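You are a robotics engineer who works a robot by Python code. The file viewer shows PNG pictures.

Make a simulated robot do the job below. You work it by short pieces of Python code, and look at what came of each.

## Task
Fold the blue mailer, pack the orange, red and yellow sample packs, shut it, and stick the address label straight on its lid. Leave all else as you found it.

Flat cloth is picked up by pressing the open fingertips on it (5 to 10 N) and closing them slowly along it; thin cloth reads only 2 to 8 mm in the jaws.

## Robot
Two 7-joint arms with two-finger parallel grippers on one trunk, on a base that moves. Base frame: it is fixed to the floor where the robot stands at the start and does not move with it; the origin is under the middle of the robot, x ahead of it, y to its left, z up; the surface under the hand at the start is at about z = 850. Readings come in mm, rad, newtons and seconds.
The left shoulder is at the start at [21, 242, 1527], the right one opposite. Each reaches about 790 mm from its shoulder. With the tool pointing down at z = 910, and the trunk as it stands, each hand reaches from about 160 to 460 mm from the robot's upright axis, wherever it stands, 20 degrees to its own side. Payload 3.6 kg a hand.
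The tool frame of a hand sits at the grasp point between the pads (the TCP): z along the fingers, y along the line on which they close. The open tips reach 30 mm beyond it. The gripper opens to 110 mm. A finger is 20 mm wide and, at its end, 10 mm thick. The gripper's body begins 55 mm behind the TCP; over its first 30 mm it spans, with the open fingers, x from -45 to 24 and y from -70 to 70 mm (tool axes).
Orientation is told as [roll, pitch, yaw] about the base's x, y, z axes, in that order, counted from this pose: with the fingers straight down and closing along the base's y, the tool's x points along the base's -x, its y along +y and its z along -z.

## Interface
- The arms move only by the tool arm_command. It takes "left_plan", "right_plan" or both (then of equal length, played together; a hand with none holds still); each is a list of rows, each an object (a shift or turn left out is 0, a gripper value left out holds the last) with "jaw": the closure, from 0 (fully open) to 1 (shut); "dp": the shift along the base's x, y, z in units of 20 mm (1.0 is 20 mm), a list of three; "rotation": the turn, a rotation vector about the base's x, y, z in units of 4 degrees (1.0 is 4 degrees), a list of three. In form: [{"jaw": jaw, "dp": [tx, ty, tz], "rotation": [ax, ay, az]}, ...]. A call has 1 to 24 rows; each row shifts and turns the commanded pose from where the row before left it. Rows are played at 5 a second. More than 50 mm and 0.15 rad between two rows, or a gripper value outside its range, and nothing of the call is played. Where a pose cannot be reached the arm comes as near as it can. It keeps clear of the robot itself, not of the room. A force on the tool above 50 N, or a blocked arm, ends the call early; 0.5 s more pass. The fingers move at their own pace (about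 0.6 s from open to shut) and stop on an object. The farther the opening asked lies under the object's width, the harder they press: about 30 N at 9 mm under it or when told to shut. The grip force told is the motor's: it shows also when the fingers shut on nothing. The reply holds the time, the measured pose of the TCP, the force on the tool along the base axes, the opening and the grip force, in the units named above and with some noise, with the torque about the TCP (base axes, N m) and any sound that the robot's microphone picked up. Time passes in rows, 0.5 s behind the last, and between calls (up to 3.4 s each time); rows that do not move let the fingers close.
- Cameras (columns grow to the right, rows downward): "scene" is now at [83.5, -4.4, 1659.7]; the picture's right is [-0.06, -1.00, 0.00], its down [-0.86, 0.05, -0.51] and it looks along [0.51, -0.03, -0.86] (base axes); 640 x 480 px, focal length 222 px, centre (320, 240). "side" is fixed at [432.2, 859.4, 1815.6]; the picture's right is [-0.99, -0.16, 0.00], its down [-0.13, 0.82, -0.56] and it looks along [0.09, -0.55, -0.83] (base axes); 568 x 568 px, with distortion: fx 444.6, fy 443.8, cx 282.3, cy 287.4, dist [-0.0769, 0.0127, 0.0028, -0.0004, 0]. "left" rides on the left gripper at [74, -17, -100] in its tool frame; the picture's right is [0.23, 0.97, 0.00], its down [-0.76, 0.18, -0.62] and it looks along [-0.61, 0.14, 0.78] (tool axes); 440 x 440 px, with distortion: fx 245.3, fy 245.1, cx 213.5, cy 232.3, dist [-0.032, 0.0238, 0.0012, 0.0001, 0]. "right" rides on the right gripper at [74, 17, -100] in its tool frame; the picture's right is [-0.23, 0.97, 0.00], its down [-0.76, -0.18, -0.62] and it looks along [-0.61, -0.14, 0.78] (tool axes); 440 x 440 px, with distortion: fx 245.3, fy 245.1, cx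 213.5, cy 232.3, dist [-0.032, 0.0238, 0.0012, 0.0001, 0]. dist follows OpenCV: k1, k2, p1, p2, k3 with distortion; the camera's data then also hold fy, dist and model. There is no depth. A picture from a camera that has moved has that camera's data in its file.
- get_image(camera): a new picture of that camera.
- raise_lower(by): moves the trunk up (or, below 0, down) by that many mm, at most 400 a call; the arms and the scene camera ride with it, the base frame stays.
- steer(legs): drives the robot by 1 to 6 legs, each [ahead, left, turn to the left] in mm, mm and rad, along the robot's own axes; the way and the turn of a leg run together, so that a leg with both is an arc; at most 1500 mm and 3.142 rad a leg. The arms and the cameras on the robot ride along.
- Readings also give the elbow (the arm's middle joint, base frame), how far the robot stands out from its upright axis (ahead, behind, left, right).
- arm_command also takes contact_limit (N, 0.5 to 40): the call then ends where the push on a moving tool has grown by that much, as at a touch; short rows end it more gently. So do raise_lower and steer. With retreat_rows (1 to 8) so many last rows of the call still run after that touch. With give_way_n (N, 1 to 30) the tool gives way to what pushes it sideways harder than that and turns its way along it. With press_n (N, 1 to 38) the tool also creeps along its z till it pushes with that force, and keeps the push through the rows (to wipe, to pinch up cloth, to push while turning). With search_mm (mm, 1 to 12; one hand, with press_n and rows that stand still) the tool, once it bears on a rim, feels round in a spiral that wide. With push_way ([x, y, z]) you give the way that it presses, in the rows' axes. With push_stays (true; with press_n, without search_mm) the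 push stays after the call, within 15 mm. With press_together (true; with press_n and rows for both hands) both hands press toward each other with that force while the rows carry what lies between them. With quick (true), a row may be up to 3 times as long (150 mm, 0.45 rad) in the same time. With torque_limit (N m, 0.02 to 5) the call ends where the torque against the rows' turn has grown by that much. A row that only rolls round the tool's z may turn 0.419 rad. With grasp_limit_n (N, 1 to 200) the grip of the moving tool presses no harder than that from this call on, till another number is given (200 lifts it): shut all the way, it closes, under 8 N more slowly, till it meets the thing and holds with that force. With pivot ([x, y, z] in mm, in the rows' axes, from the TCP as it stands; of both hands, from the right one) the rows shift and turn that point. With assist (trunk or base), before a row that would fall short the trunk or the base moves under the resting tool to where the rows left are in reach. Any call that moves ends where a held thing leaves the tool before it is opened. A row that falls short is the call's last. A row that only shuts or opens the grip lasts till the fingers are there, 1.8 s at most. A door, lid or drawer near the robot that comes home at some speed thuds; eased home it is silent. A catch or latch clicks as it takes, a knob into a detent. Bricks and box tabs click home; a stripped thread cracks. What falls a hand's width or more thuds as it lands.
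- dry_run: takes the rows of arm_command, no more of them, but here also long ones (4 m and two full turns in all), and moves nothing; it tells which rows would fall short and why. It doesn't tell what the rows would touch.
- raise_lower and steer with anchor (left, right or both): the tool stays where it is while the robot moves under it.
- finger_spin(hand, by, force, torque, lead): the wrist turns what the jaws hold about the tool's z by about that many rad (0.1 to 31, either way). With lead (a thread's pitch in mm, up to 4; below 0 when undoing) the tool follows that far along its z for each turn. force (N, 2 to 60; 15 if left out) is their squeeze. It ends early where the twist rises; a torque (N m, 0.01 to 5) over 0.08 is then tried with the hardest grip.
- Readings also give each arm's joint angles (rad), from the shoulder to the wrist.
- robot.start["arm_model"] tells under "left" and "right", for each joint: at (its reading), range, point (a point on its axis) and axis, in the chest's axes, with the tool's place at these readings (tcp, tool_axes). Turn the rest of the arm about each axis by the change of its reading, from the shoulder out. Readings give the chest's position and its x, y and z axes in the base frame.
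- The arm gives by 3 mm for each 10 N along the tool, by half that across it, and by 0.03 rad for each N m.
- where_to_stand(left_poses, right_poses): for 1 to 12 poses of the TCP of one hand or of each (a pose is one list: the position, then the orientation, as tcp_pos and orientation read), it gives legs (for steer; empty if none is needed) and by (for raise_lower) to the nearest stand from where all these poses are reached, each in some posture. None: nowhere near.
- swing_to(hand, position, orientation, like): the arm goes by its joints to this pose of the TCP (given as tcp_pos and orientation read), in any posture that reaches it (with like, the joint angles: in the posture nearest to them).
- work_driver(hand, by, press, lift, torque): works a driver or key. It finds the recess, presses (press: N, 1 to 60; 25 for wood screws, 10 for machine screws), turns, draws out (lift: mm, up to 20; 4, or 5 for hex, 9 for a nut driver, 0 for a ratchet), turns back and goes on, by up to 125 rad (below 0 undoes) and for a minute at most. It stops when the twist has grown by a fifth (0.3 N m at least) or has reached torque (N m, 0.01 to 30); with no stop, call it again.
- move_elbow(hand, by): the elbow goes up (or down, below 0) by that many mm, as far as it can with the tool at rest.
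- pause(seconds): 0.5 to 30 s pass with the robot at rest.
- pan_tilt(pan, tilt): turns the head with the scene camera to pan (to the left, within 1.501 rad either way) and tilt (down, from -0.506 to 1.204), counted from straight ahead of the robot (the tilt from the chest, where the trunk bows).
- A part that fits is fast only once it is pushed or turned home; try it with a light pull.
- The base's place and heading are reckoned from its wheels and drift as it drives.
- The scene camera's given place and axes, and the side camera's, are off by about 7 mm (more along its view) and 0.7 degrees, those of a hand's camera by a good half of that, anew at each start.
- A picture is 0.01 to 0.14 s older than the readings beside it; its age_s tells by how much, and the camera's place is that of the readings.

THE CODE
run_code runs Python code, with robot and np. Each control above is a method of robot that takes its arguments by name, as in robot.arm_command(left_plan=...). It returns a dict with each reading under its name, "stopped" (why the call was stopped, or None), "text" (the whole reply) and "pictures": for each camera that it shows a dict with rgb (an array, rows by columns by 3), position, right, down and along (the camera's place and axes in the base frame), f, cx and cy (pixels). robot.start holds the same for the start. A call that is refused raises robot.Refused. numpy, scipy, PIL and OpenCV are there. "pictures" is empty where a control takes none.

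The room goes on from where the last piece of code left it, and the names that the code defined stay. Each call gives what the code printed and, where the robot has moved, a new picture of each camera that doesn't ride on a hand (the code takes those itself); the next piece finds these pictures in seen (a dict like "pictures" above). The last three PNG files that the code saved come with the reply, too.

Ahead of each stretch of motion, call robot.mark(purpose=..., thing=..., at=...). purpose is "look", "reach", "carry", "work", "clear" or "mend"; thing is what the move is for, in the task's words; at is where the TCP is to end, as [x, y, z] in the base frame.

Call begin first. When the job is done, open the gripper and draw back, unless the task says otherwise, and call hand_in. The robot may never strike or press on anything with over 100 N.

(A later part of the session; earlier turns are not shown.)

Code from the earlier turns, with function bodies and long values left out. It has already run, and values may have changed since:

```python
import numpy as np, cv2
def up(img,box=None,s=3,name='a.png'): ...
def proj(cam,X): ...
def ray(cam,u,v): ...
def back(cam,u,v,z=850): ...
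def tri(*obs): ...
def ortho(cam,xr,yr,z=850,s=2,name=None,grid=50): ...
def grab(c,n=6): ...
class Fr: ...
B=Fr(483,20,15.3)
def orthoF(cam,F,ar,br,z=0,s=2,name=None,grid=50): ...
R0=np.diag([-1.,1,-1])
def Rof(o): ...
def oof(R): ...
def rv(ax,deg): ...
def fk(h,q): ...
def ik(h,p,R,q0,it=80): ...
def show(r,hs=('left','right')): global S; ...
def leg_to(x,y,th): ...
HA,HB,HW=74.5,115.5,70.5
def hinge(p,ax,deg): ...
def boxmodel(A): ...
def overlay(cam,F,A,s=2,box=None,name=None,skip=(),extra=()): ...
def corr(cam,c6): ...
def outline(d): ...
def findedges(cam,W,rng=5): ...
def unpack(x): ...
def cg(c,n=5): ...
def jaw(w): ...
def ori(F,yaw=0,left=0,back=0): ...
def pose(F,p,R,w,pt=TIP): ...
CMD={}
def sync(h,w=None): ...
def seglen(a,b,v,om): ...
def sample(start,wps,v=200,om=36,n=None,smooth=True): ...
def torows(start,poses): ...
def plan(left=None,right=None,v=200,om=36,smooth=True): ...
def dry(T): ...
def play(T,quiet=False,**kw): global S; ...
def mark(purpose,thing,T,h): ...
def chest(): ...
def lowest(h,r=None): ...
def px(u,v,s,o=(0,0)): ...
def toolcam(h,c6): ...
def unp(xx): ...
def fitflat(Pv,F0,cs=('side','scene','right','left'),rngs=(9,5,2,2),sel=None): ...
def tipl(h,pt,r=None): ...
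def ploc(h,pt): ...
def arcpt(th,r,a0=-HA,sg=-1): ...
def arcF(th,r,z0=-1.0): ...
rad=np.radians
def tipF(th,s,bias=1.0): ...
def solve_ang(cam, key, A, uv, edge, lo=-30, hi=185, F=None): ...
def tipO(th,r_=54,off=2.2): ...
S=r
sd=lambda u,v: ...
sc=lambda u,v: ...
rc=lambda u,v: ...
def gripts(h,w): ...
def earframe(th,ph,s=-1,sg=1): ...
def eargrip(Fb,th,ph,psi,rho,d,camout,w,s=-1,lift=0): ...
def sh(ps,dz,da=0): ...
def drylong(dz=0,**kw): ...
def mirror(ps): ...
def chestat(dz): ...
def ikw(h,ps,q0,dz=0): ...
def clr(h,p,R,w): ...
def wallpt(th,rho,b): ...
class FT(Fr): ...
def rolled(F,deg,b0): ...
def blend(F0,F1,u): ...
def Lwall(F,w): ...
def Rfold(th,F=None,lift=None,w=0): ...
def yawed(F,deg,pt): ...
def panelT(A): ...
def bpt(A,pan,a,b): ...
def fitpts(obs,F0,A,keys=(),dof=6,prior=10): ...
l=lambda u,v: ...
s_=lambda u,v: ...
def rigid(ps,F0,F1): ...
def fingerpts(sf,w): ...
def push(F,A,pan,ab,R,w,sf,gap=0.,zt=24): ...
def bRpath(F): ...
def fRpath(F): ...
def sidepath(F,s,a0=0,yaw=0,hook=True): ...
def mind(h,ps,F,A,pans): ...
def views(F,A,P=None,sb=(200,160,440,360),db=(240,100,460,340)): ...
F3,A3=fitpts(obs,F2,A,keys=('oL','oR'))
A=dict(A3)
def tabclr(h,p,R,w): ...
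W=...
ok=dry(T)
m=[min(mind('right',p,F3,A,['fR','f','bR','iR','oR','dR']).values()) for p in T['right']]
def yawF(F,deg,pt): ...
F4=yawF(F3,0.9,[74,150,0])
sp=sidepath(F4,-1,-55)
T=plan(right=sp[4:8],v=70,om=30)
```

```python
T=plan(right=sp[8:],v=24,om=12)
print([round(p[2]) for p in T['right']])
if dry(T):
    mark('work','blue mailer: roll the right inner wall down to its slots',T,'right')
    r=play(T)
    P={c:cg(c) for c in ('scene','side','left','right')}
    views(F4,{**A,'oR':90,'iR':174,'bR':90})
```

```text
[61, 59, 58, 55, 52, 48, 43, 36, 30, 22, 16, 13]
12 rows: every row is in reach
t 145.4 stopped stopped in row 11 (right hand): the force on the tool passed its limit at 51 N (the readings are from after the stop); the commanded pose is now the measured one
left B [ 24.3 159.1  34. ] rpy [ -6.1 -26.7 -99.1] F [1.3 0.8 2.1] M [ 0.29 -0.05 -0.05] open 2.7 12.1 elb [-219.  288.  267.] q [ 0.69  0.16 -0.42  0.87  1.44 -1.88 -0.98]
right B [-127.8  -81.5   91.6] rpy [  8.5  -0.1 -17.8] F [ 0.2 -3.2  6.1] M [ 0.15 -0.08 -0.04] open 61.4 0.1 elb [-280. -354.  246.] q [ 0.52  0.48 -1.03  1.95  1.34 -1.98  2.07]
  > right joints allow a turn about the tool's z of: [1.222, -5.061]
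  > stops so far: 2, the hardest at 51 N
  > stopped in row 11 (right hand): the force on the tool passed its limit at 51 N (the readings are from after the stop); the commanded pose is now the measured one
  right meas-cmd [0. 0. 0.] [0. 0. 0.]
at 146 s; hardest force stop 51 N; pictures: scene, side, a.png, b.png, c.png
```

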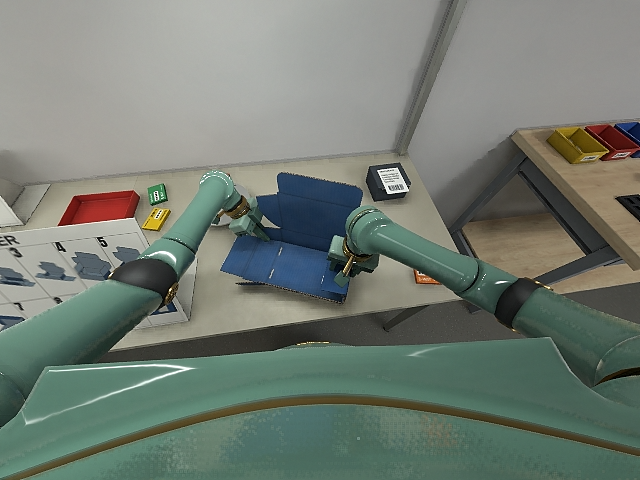

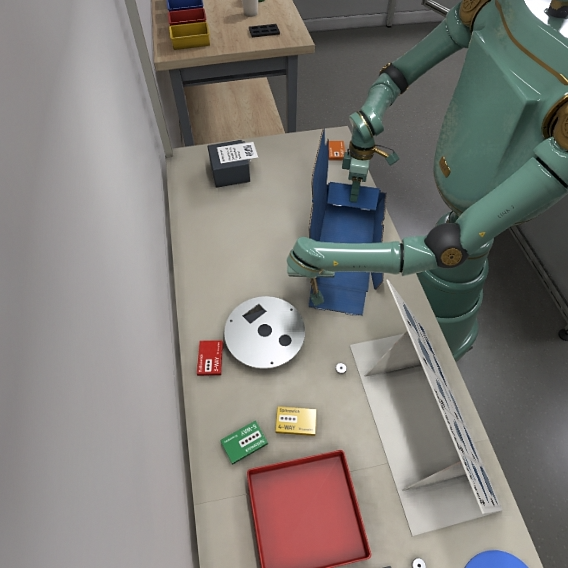

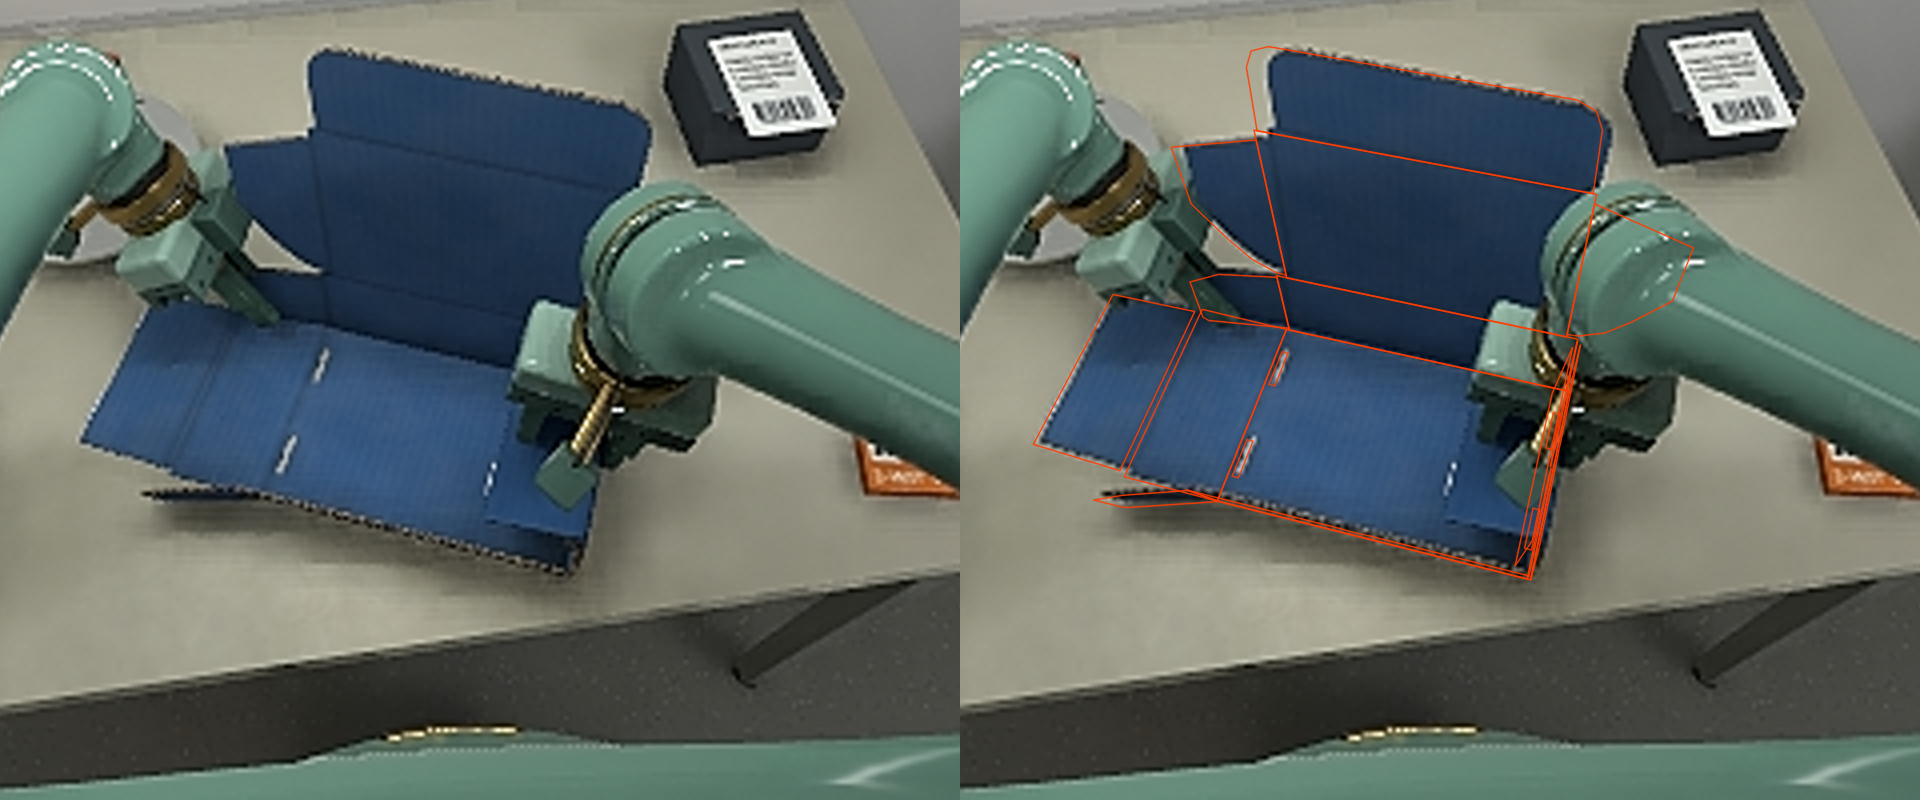

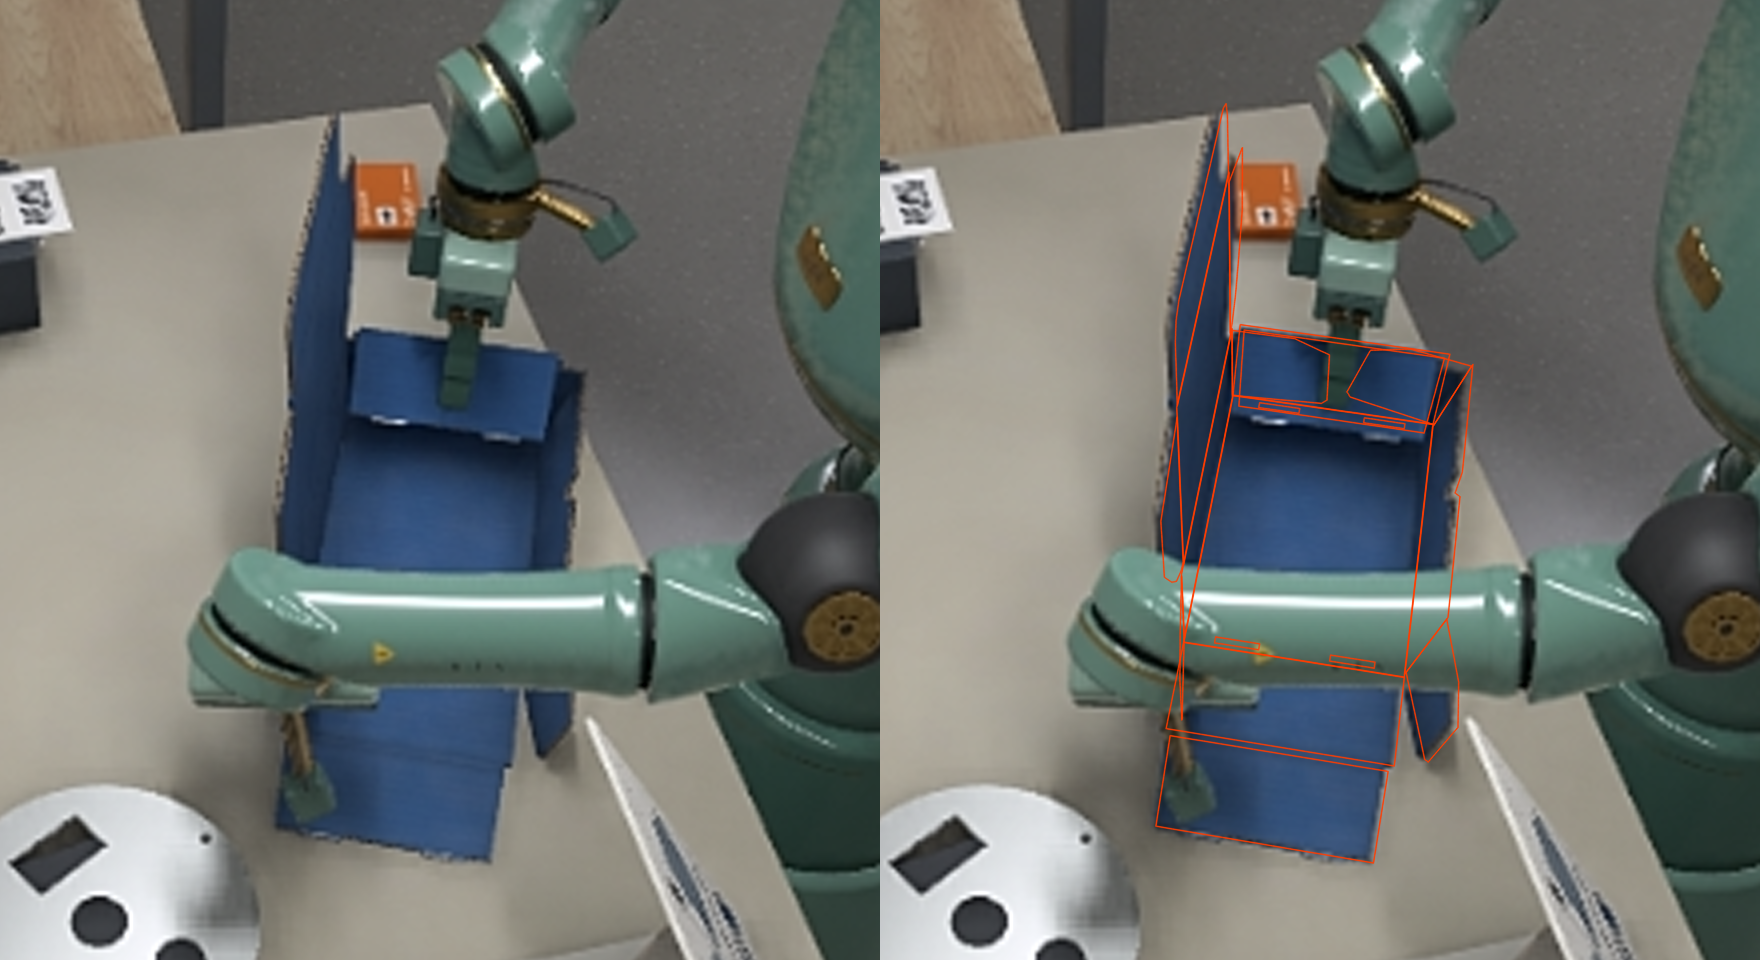

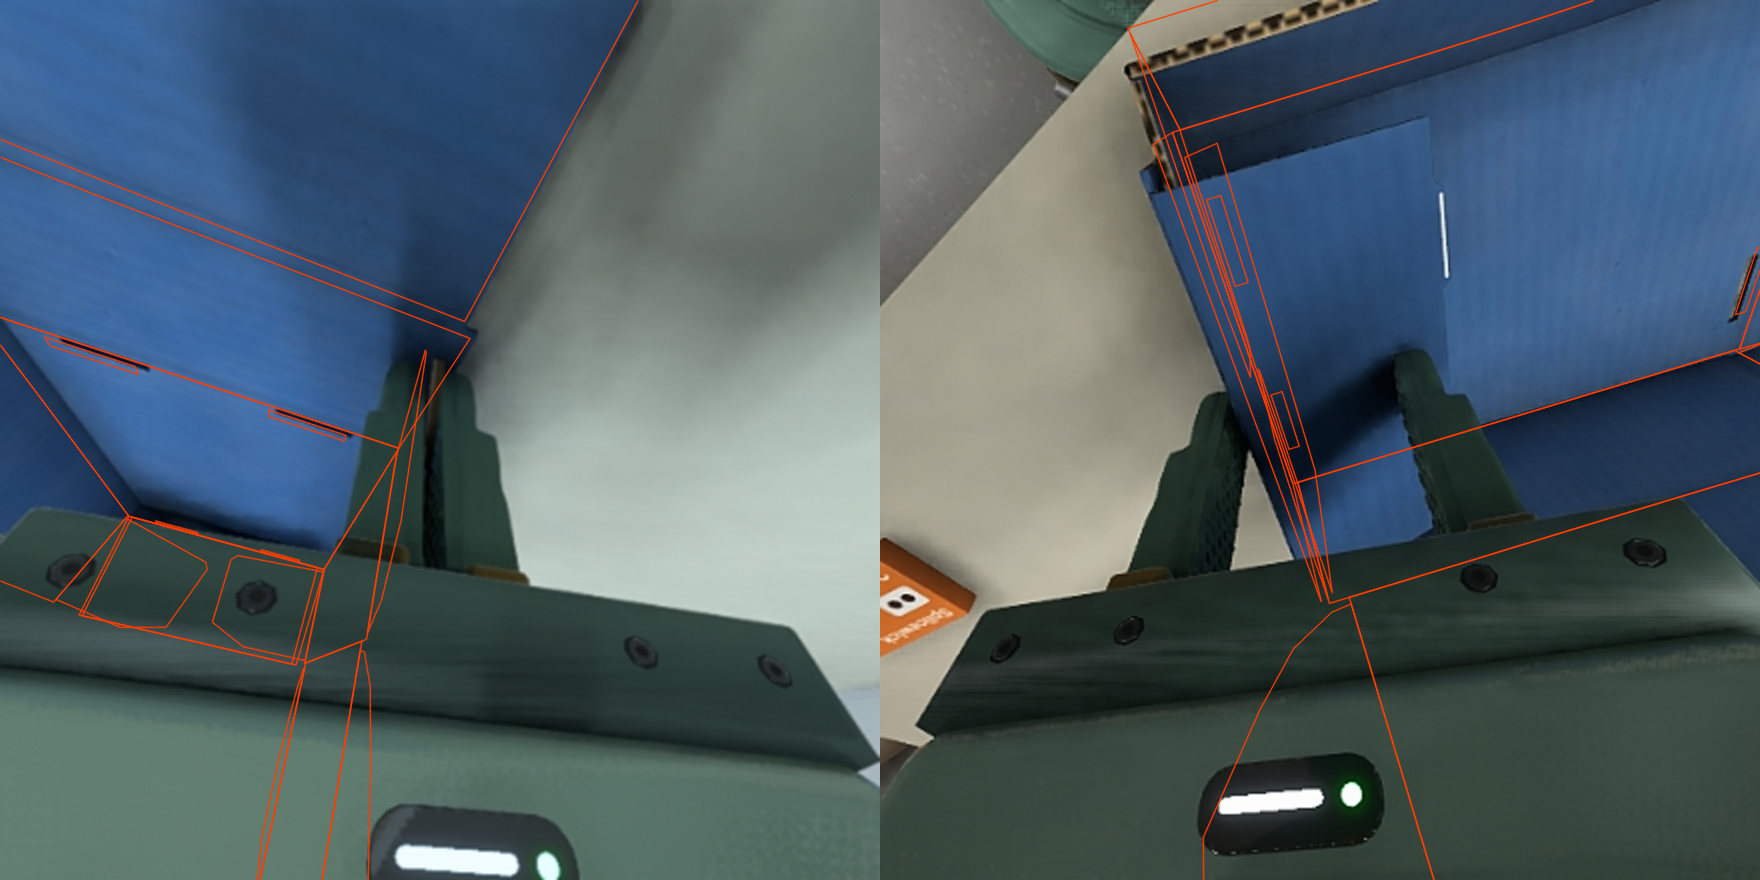

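```python
print(r['text'])
print([np.round(B.l(p[0]),1).tolist() for p in T['right']])
print(torows(sp[7],T['right'])[:12])
up(P['right']['rgb'],(60,0,380,320),4,'a.png')
up(P['side']['rgb'],(305,150,400,230),12,'b.png')
up(P['scene']['rgb'],(300,230,390,315),10,'c.png')
```

```text
clock: 145.4
left_tcp_pos: [464.4, 179.9, 884.0]
left_orientation: [-0.107, -0.466, -1.462]
left_contact_force: [1.0, 1.1, 2.1]
left_moment: [0.29, 0.03, -0.05]
left_opening: 2.7
left_finger_force: 12.1
left_joint angles: [0.693, 0.161, -0.419, 0.873, 1.443, -1.878, -0.981]
left_elbow: [195.7, 239.6, 1117.4]
right_tcp_pos: [381.2, -92.3, 941.6]
right_orientation: [0.148, -0.001, -0.043]
right_contact_force: [1.0, -3.0, 6.1]
right_moment: [0.17, -0.04, -0.04]
right_opening: 61.4
right_finger_force: 0.1
right_joint angles: [0.525, 0.476, -1.026, 1.951, 1.34, -1.979, 2.066]
right_elbow: [305.8, -395.1, 1095.6]
right joints allow a turn about the tool's z of: [1.222, -5.061]
trunk travel left (down, up): [-460.0, 303.0]
robot x, y, heading: [33.0, -96.7, 0.266]
stands out: [584.0, 294.0, 347.0, 434.0]
chest position: [47.9, -90.6, 1345.8]
chest axes: [[0.9637, 0.2635, -0.0424], [-0.2638, 0.9646, 0.0], [0.0409, 0.0112, 0.9991]]
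head pan, tilt: [-0.059, 1.038]
stops so far: 2, the hardest at 51 N
stopped in row 11 (right hand): the force on the tool passed its limit at 51 N (the readings are from after the stop); the commanded pose is now the measured one
[[-128.1, -79.0, 103.1], [-128.0, -78.6, 98.4], [-127.9, -78.4, 93.7], [-128.0, -78.4, 89.0], [-128.1, -78.9, 84.3], [-128.4, -79.7, 79.6], [-128.9, -81.0, 75.1], [-129.5, -83.0, 70.6], [-130.2, -85.2, 67.3], [-131.0, -87.5, 64.8], [-131.6, -89.4, 63.5], [-131.9, -90.2, 63.1]]
[{'jaw': 0.4479876376586589, 'dp': [-8.013093050180941e-05, 0.017968692444254232, -0.11805514105986958], 'rotation': [-0.11430244495951718, 0.004638587735049279, 0.0006632063658781565]}, {'jaw': 0.46260567432627375, 'dp': [-0.0005745462960220493, 0.021026721913423786, -0.2355354309371421], 'rotation': [-0.22860488991903782, 0.009277175470098509, 0.001326412731756559]}, {'jaw': 0.4772237109938886, 'dp': [-0.0009791452138728119, 0.007249824269729999, -0.23480454092989475], 'rotation': [-0.22860488991903638, 0.009277175470098497, 0.0013264127317566424]}, {'jaw': 0.495925355763687, 'dp': [-0.001244296554267521, -0.00015943436378549337, -0.23426896803990757], 'rotation': [-0.2835474876510393, 0.011506839586746894, 0.0016452010182769778]}, {'jaw': 0.5289393869933643, 'dp': [-0.0022716423725711366, -0.024376422417707745, -0.23595837840935588], 'rotation': [-0.47611241361188444, 0.019321451987023976, 0.002762502444220716]}, {'jaw': 0.5619534182230415, 'dp': [-0.003244020373352896, -0.045798308297833046, -0.23239466521448549], 'rotation': [-0.4761124136118842, 0.01932145198702396, 0.0027625024442208043]}, {'jaw': 0.6105231640995827, 'dp': [-0.00407480968952143, -0.06442566789343332, -0.22829054093036802], 'rotation': [-0.5426851100603329, 0.022023085301554515, 0.0031487709627456228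]}, {'jaw': 0.669517232232704, 'dp': [-0.005524204786553355, -0.10601736789557208, -0.22242031977137344], 'rotation': [-0.5872973478791834, 0.023833525832838976, 0.00340762036993032]}, {'jaw': 0.7316920514536192, 'dp': [-0.005638595419475223, -0.11441589283261493, -0.16639229405045058], 'rotation': [-0.5877733210439061, 0.02385284163386908, 0.003410382064423913]}, {'jaw': 0.7974228740545897, 'dp': [-0.005679166374744682, -0.12314394815456282, -0.12187430563839144], 'rotation': [-0.5883054476189984, 0.02387443623585327, 0.0034134695725882174]}, {'jaw': 0.8555317797878957, 'dp': [-0.004461666919723939, -0.09998195110504397, -0.06848651870394633], 'rotation': [-0.588305447618998, 0.02387443623585321, 0.0034134695725885214]}, {'jaw': 0.8834720601333793, 'dp': [-0.0018526050416426188, -0.0430388200705913, -0.01895187863182173], 'rotation': [-0.2941527238094988, 0.011937218117926614, 0.0017067347862944012]}]
at 146 s; pictures: a.png, b.png, c.png
```

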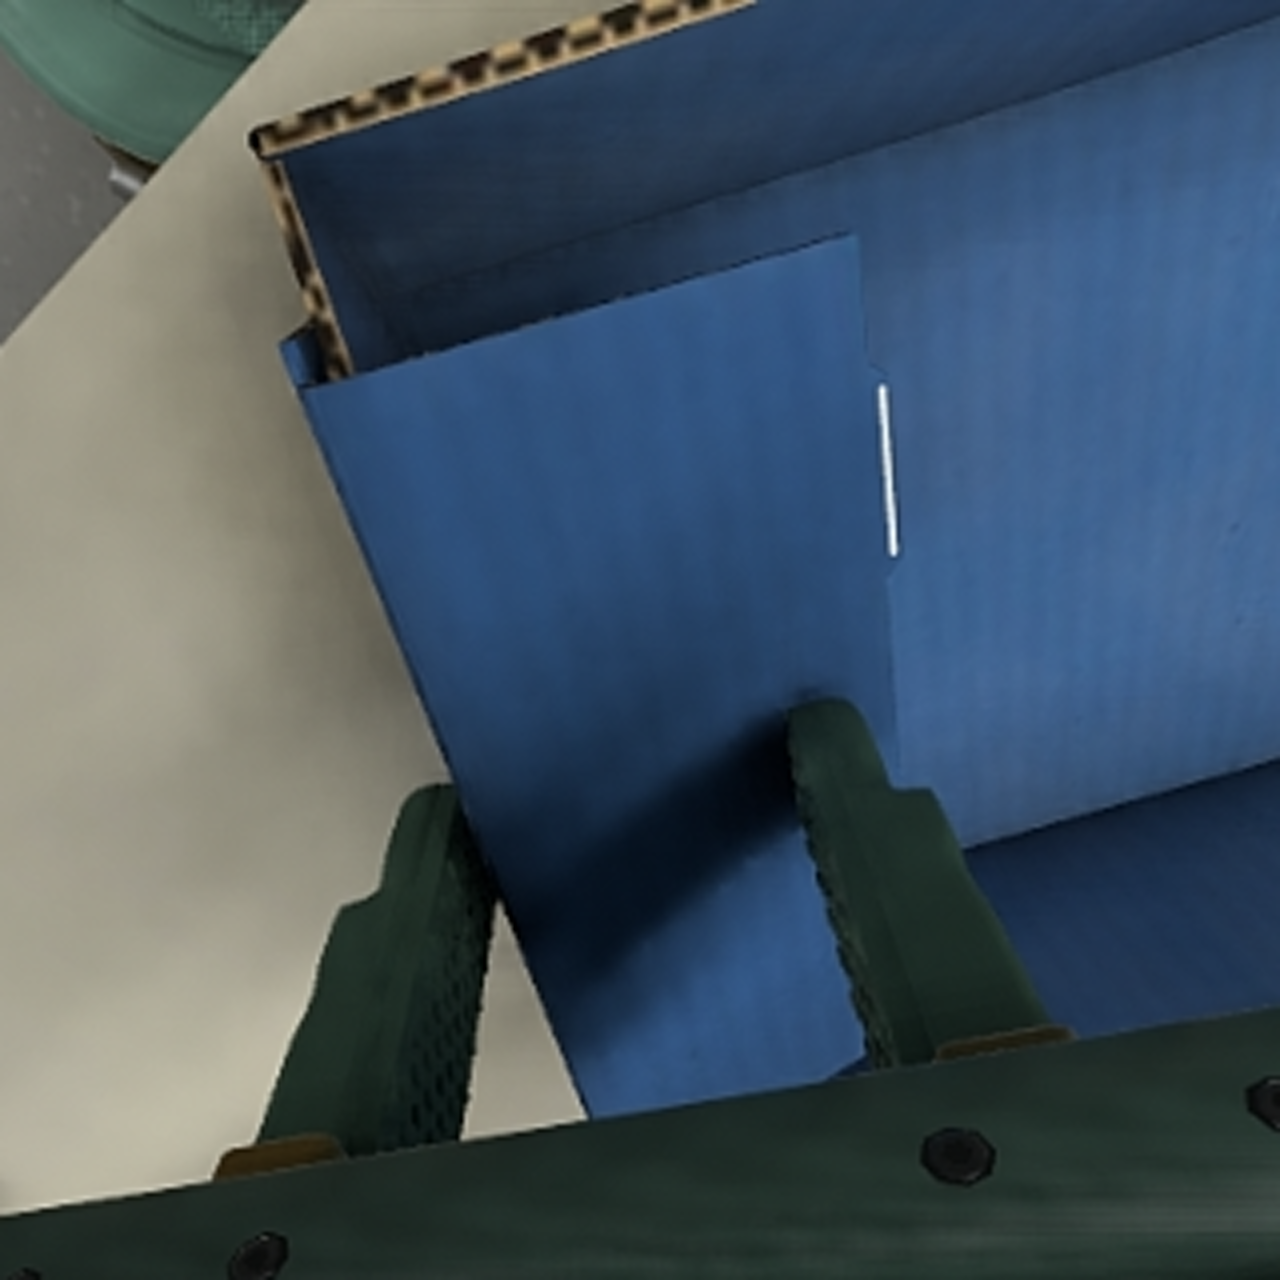

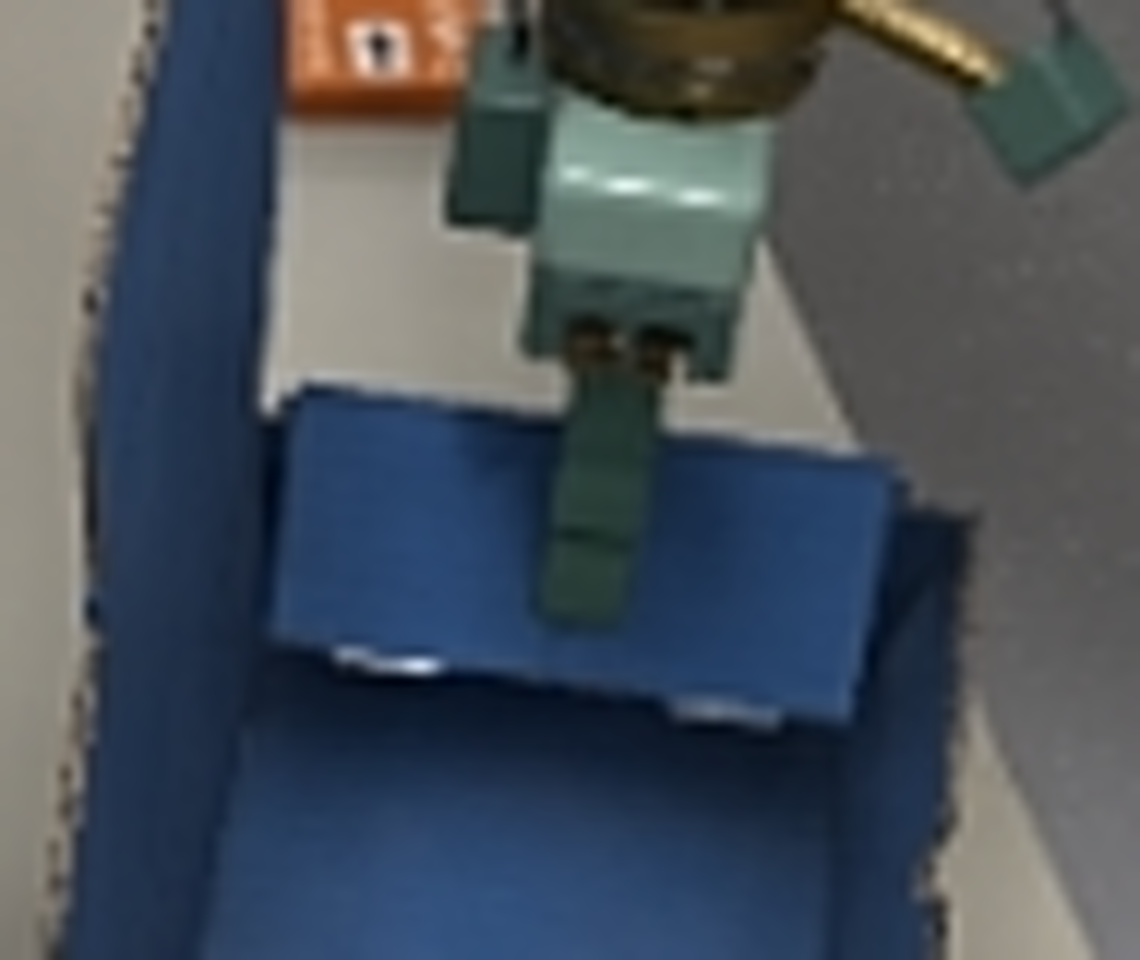

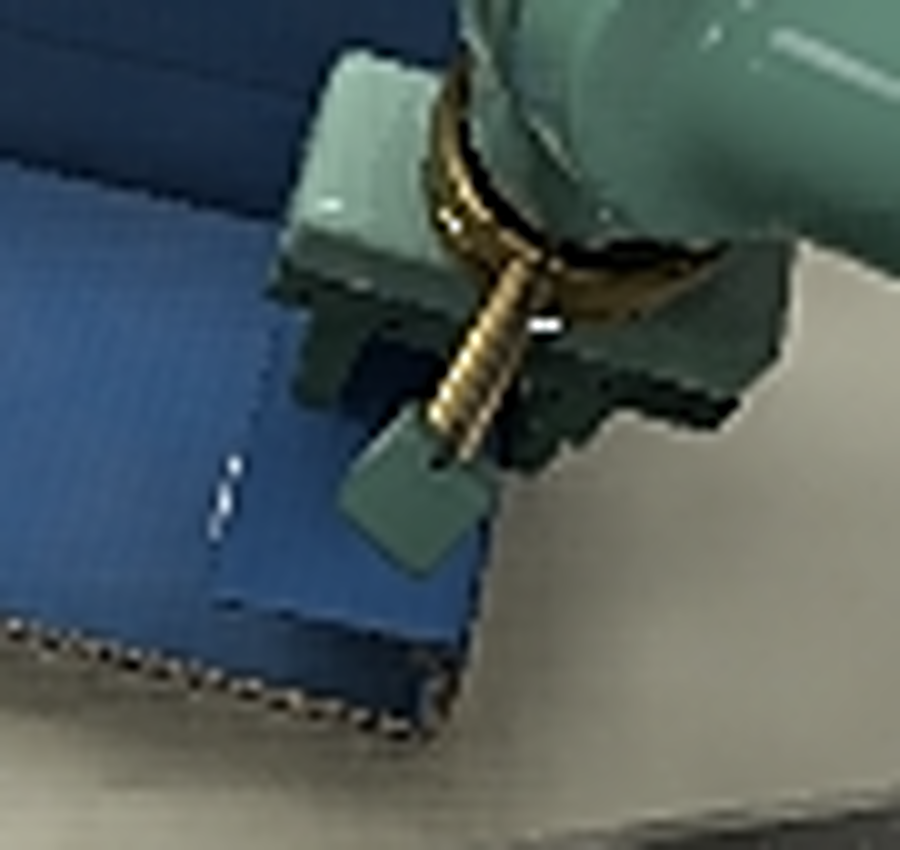

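```python
sc_=P['scene'];sd_=P['side'];rc_=P['right'];lc_=P['left']
o1=(200,160);o2=(240,100);o3=(60,0);o4=(305,150)
obs=[(sc_,('floor',39,109.5),px(321,365,4,o1)),(sc_,('floor',-39,109.5),px(286,454,4,o1)),(sc_,('iL',-68.5,262.3),px(80,439,4,o1)),(sc_,('dL',261,167),px(226,147,4,o1)),(sc_,('lid',290,105),px(314,128,4,o1)),
(sd_,('iL',-68.5,262.3),px(491,862,4,o2)),(lc_,('floor',-39,109.5),px(105,353,2)),(lc_,('floor',39,109.5),px(313,423,2)),(lc_,('oL',74.5,188),px(478,330,2)),
(rc_,('f',-145,-113),px(258,145,4,o3)),(rc_,('oR',-74.5,-188),px(283,343,4,o3)),(rc_,('iR',-70,-193),px(303,390,4,o3)),(rc_,('iR',-67,-262.3),px(858,234,4,o3)),(rc_,('iR',-39,-265.5),px(889,470,4,o3)),
(sd_,('iR',-67,-262.3),px(850,720,12,o4)),(sd_,('iR',67,-262.3),px(272,636,12,o4)),(sd_,('iR',70,-193),px(303,386,12,o4)),(sd_,('iR',-70,-193),px(893,462,12,o4)),(sd_,('f',-145,-113),px(975,515,12,o4)),(rc_,('floor',39,109.5),px(1744-880,288,2))]
F5,A5=fitpts(obs,F4,{**A,'oR':86,'iR':118,'f':81},keys=('oL','oR','iR','f','b'),prior=30)
for a_,b_ in ((HA,HB),(-HA,HB),(HA,-HB),(-HA,-HB)): print(a_,b_,np.round(B.l(F5.w([a_,b_,0])),1))
def tips(h,F,r=None):
    r=r or S;R=Rof(r[h+'_orientation']);p=np.array(r[h+'_tcp_pos']);w=r[h+'_opening']/2
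    return {k:np.round(F.l(p+R@np.array(v,float)),1).tolist() for k,v in (('+tip',[0,w,30]),('-tip',[0,-w,30]),('+mid',[0,w,0]),('-mid',[0,-w,0]))}
print(tips('right',F5))
A5['bR']=90
views(F5,A5)
```

```text
fit [ 3.3 -0.2  0.3 -7.4  2.4  0.1] {'oL': -1.4, 'oR': 86.3, 'iR': 107.7, 'f': 76.6, 'b': 84.9} res [-0.3  0.4 -0.3  0.5 -0.3  1.4 -0.2 -0.9 -0.6  0.2 -0.4  0.2 -0.4  0.7  1.4 -0.2  0.8  0.3 -0.2  0.  -6.1  1.6  0.7 -0.5 -0.6 -0.1  1.3 -1.6 -0.6 -0.2 -0.2  0.2 -0.2  0.4 -0.4  0.6 -0.4 -0.1 -0.3
 -1.3]
74.5 115.5 [  9.3 100.4   0.6]
-74.5 115.5 [-132.9  144.7    1.8]
74.5 -115.5 [ -59.4 -120.1   -2.9]
-74.5 -115.5 [-201.6  -75.8   -1.7]
{'+tip': [-2.6, -63.2, 68.0], '-tip': [-3.0, -124.0, 59.8], '+mid': [-2.9, -67.1, 97.7], '-mid': [-3.3, -128.0, 89.5]}
at 146 s; pictures: a.png, b.png, c.png
```

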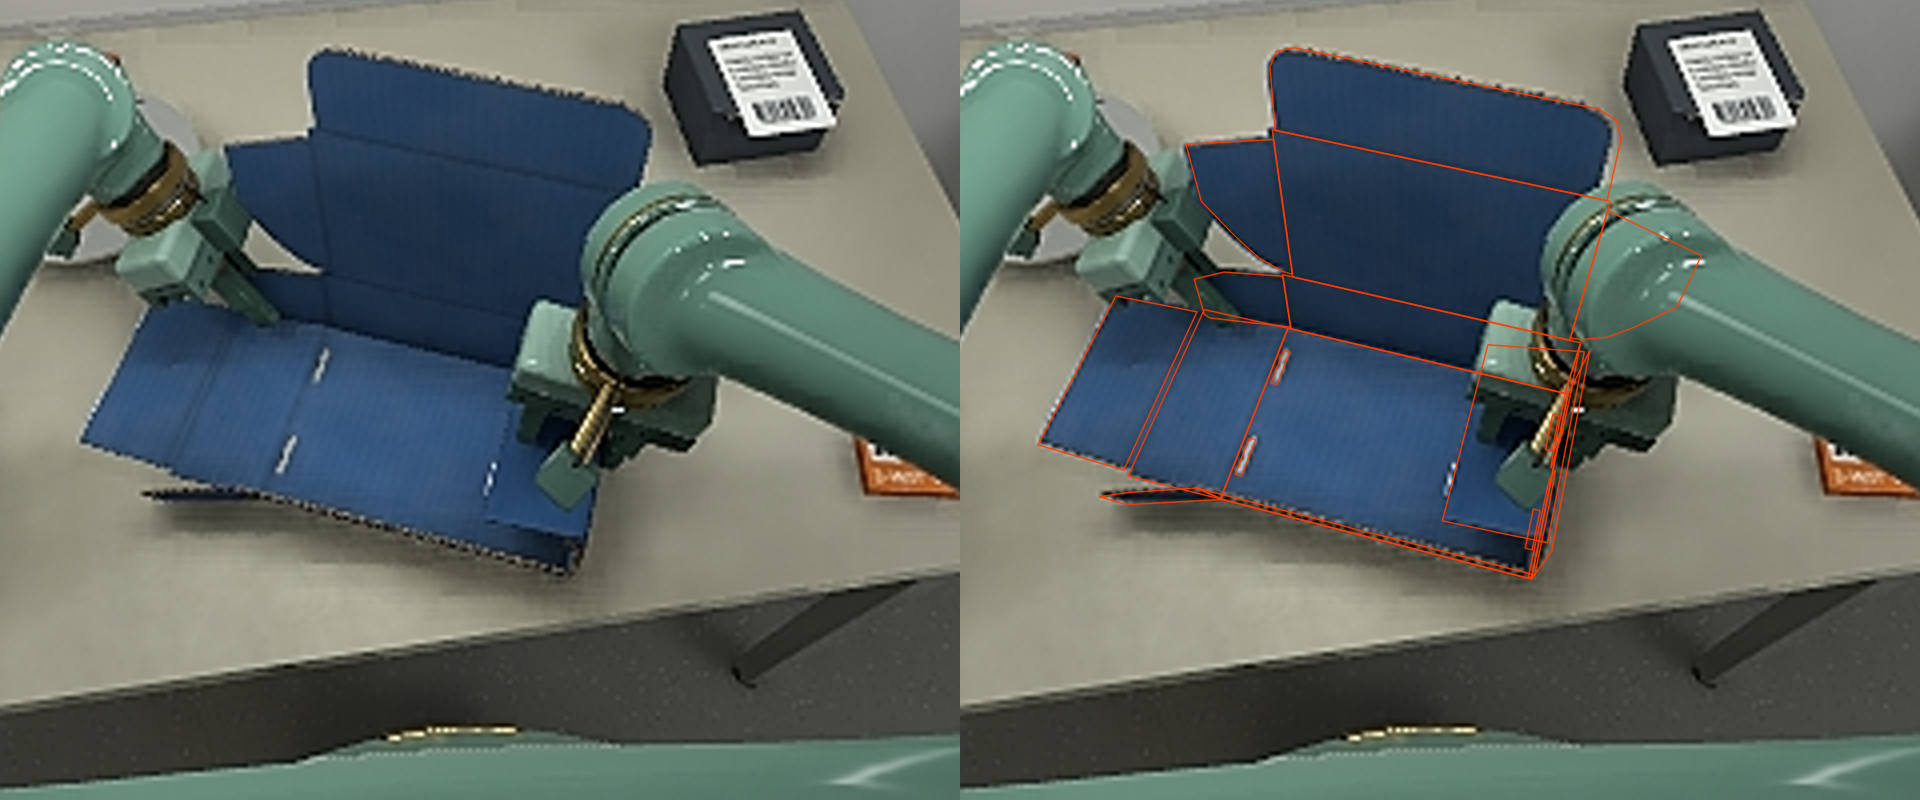

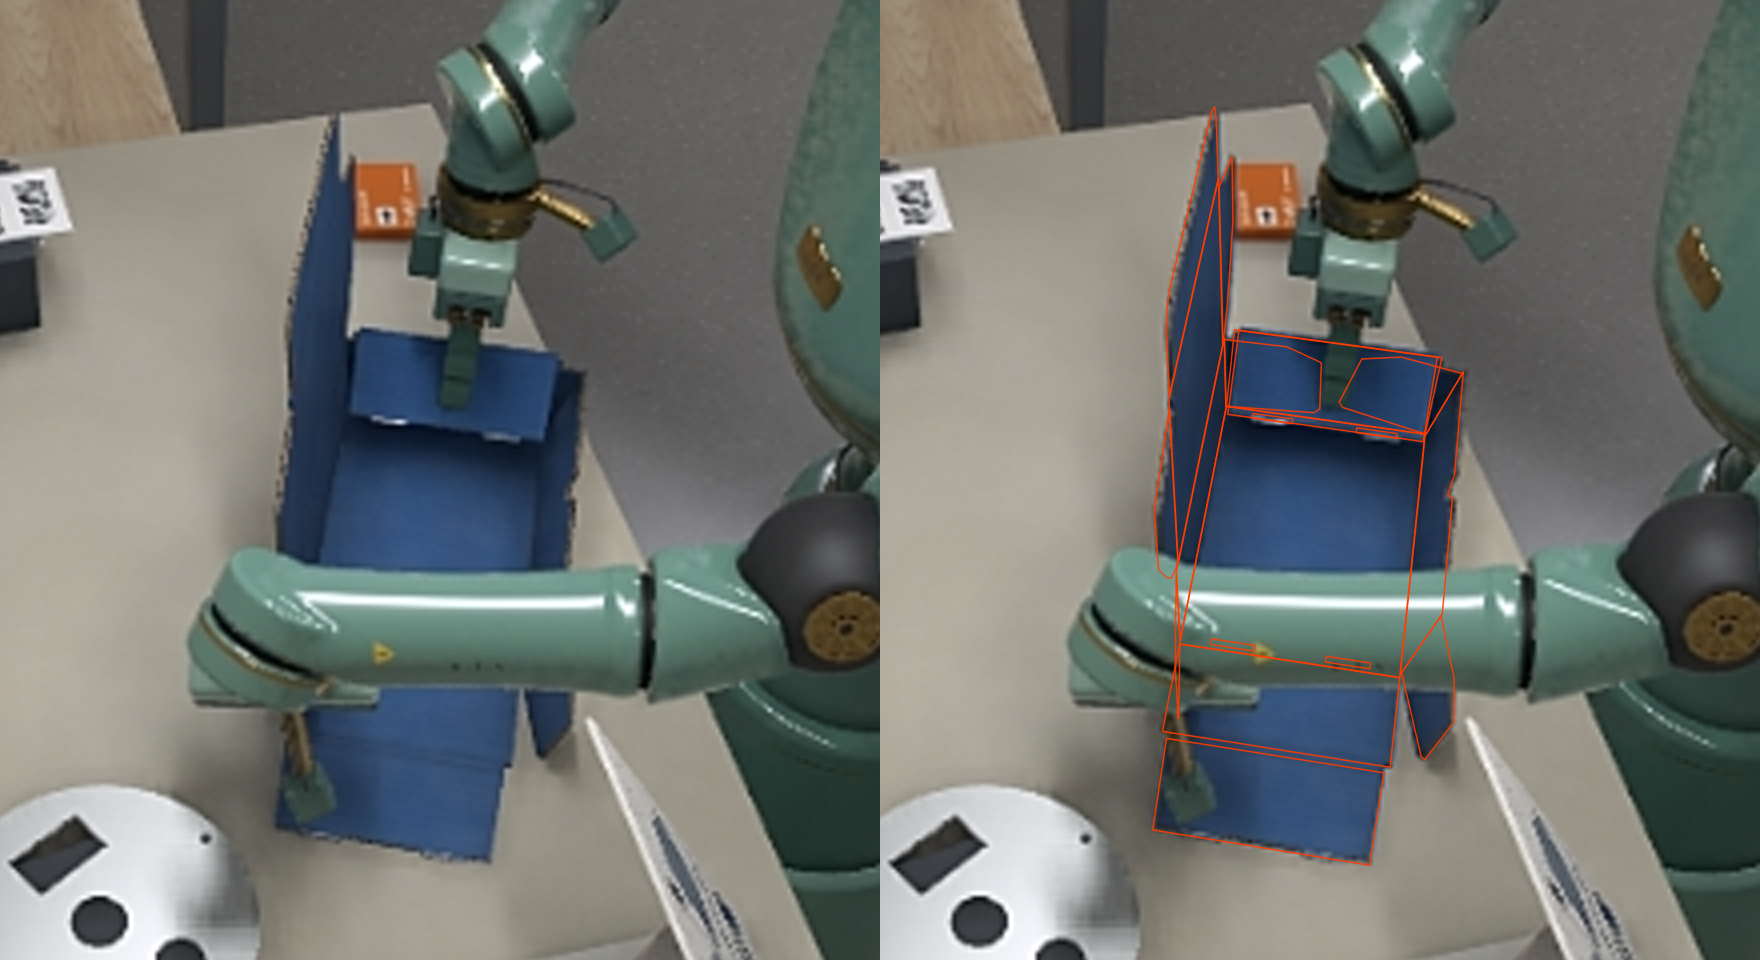

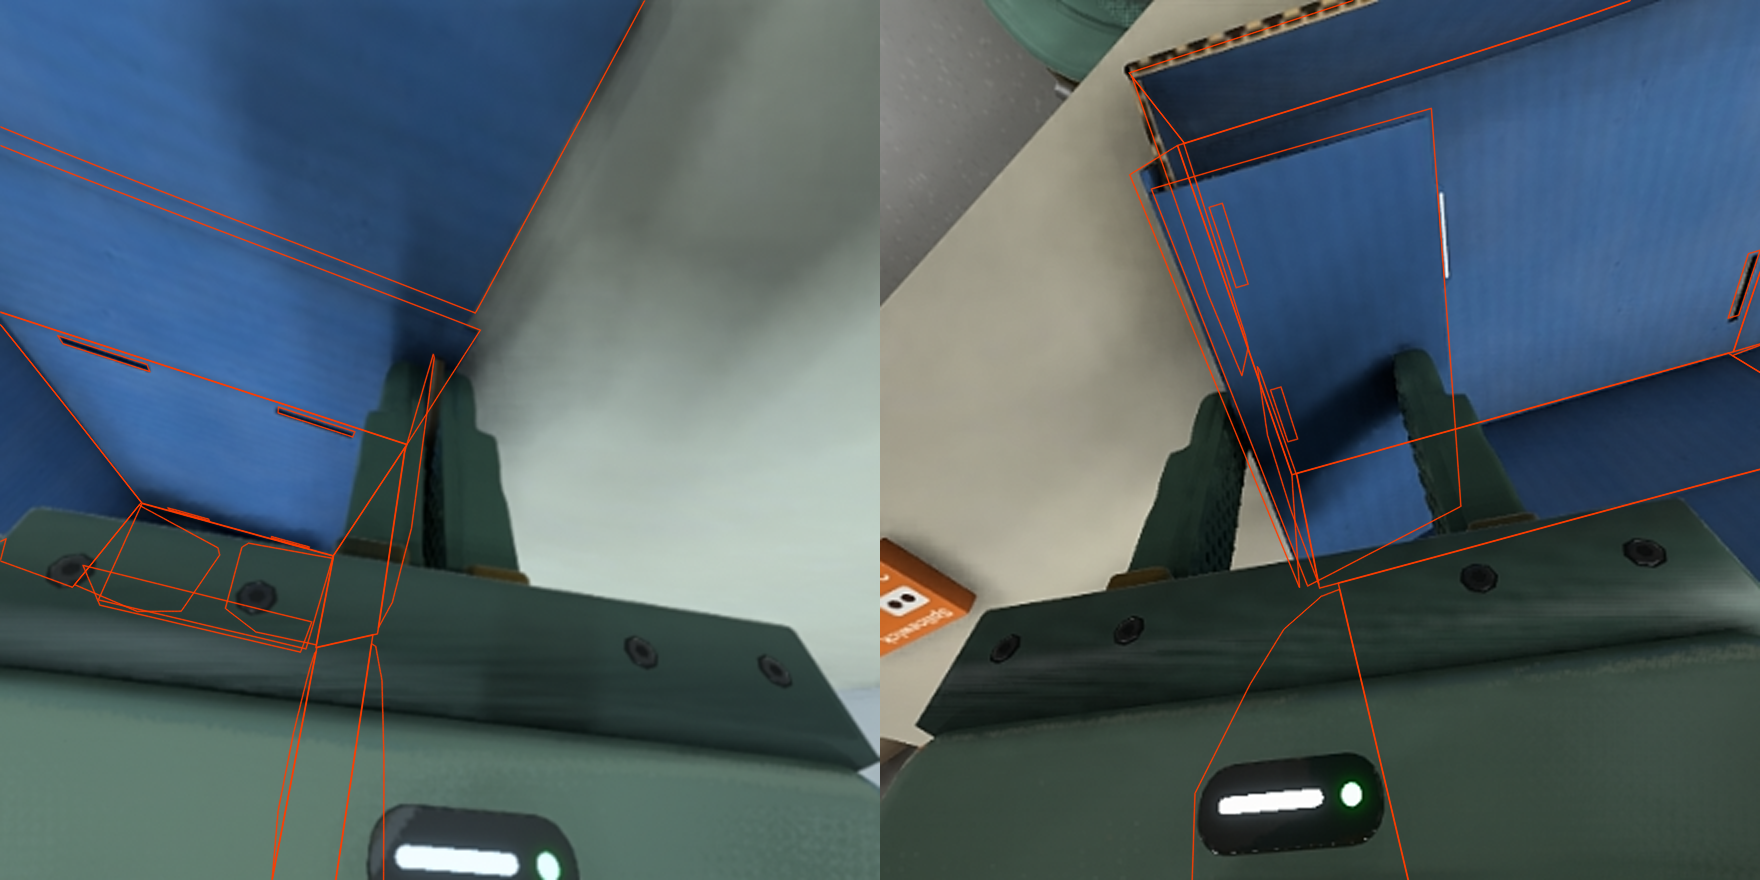

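```python
yaw5=np.degrees(np.arctan2(F5.R[1,0],F5.R[0,0]));F6=Fr(F5.o[0],F5.o[1],yaw5,850.3)
print(yaw5-B.deg,np.round(B.l(F6.o),1),tips('right',F6))
def cpose(F,Pi,Po,sl):
    # Pi: inner pad's tip centre (a,b,z); Po: outer pad's tip centre (a,b)
    d=np.array(Pi[:2],float)-Po;g=np.degrees(np.arctan2(d[0],d[1]));w=np.linalg.norm(d)/np.cos(rad(sl))
    R=F.R@rv([0,0,1],-g)@rv([1,0,0],sl)@R0
    return (F.w(Pi)-R@np.array([0,w/2,30]),R,w)
def pol(Pi,g,w): return np.array(Pi[:2])-w*np.array([np.sin(rad(g)),np.cos(rad(g))])
A6={**A5,'oL':0}
W1=[cpose(F6,Pi,pol(Pi,g,w),sl) for Pi,g,w,sl in (((-3,-62.5,68.5),6,66,8.5),((-3.5,-62,69.5),18,73,8),((-4,-61.5,70.3),30,83,7.5),((-4.5,-61.5,71),40,95,7),((-5,-62,71.3),48,106,6.5),((-5.5,-62.5,71.5),57,106,6.5))]
for p in W1: print(np.round(F6.l(p[0]),1),round(p[2],1),np.round(F6.l(p[0]+p[1]@[0,-p[2]/2,30]),1),mind('right',p,F6,A6,['oR','iR','f','fR','lid','dR']))
sync('right',61.4)
T=plan(right=W1,v=80,om=32);dry(T);print([round(p[2]) for p in T['right']])
```

```text
-17.29615469184216 [-96.2  12.3   0.3] {'+tip': [-2.0, -64.2, 66.2], '-tip': [-2.5, -124.9, 57.1], '+mid': [-2.1, -68.6, 95.8], '-mid': [-2.6, -129.3, 86.8]}
[ -6.9 -99.7  93.2] 66.7 [  -9.9 -128.1   58.6] {'oR': 6.7, 'iR': 3.7, 'f': 66.9, 'fR': 12.9, 'lid': 48.8, 'dR': 50.3}
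[ -16.1 -100.7   94.1] 73.7 [ -26.1 -131.4   59.2] {'oR': 7.9, 'iR': 4.3, 'f': 52.5, 'fR': 14.2, 'lid': 57.4, 'dR': 57.5}
[ -26.7 -100.8   94.6] 83.7 [ -45.5 -133.4   59.4] {'oR': 7.9, 'iR': 4.8, 'f': 35.5, 'fR': 14.2, 'lid': 69.2, 'dR': 69.3}
[ -37.4 -100.7   94.9] 95.7 [ -65.6 -134.3   59.3] {'oR': 7.4, 'iR': 5.1, 'f': 20.1, 'fR': 13.7, 'lid': 70.7, 'dR': 79.4}
[-46.9 -99.7  95.1] 106.7 [ -83.8 -132.9   59.2] {'oR': 15.5, 'iR': 5.0, 'f': 12.5, 'fR': 11.5, 'lid': 71.0, 'dR': 82.7}
[-52.8 -93.2  95.3] 106.7 [ -94.4 -120.2   59.4] {'oR': 16.6, 'iR': 4.9, 'f': 8.5, 'fR': 8.1, 'lid': 71.6, 'dR': 82.1}
10 rows: every row is in reach
[64, 69, 73, 77, 83, 90, 97, 106, 107, 107]
at 146 s; pictures: scene, side
```

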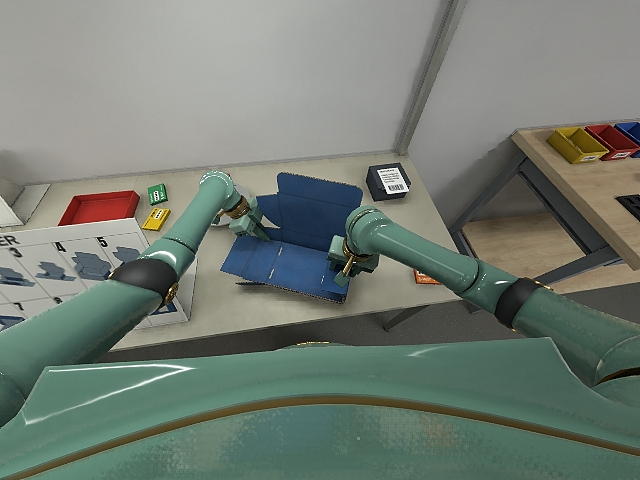

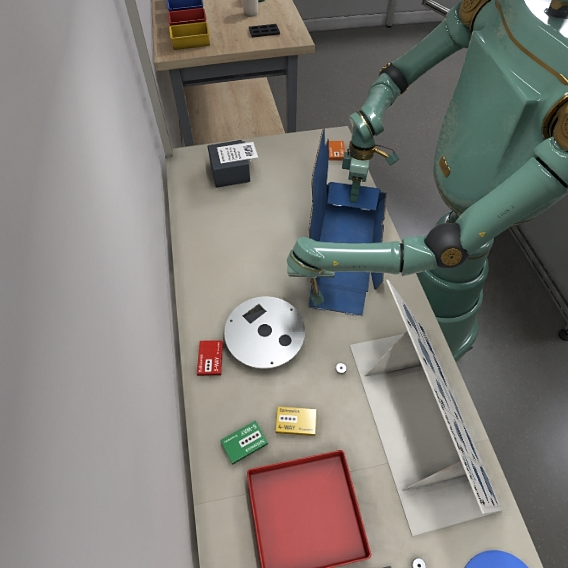

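```python
def q3(T):
    for h,t in T.items():
        last=CMD[h][2];end=t[-1][2];o=[]
        for i,(p,R,w) in enumerate(t):
            if abs(end-w)<3.1 and all(abs(end-x[2])<3.1 for x in t[i:]): w=end
            if abs(w-last)<3.1 and w!=end: w=last
            last=w;o.append((p,R,w))
        T[h]=o
    return T
T=q3(plan(right=W1,v=80,om=30));print([round(p[2],1) for p in T['right']])
mark('mend','blue mailer: front right corner, which leans out',T,'right')
r=play(T,contact_limit=12)
P={c:cg(c) for c in ('scene','side','left','right')}
print(tips('right',F6))
views(F6,A6)
```

```text
[61.4, np.float64(68.5), np.float64(71.7), np.float64(75.6), np.float64(80.3), np.float64(85.6), np.float64(92.4), np.float64(99.6), np.float64(106.7), np.float64(106.7), np.float64(106.7)]
t 148.5 stopped None
left B [ 25.  158.2  34. ] rpy [ -6.2 -27.1 -99. ] F [-0.5 -1.1  4.6] M [ 0.08  0.02 -0.05] open 2.6 11.4 elb [-219.  288.  267.] q [ 0.69  0.16 -0.42  0.87  1.44 -1.88 -0.98]
right B [-175.5  -58.8   94.3] rpy [  5.6  -0.1 -74.2] F [1.2 1.8 3.4] M [ 0.04 -0.15  0.08] open 107.0 0.4 elb [-390. -245.  182.] q [ 0.08  0.1  -0.7   2.06  1.06 -2.51  3.02]
  > right joints allow a turn about the tool's z of: [0.175, -6.283]
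  > stops so far: 2, the hardest at 51 N
  right meas-cmd [-1.2  2.2 -1.3] [-0.4  0.8  0.1]
{'+tip': [-7.5, -60.8, 69.4], '-tip': [-96.7, -119.0, 58.9], '+mid': [-10.0, -62.4, 99.2], '-mid': [-99.2, -120.6, 88.8]}
at 148 s; pictures: scene, side, a.png, b.png, c.png
```

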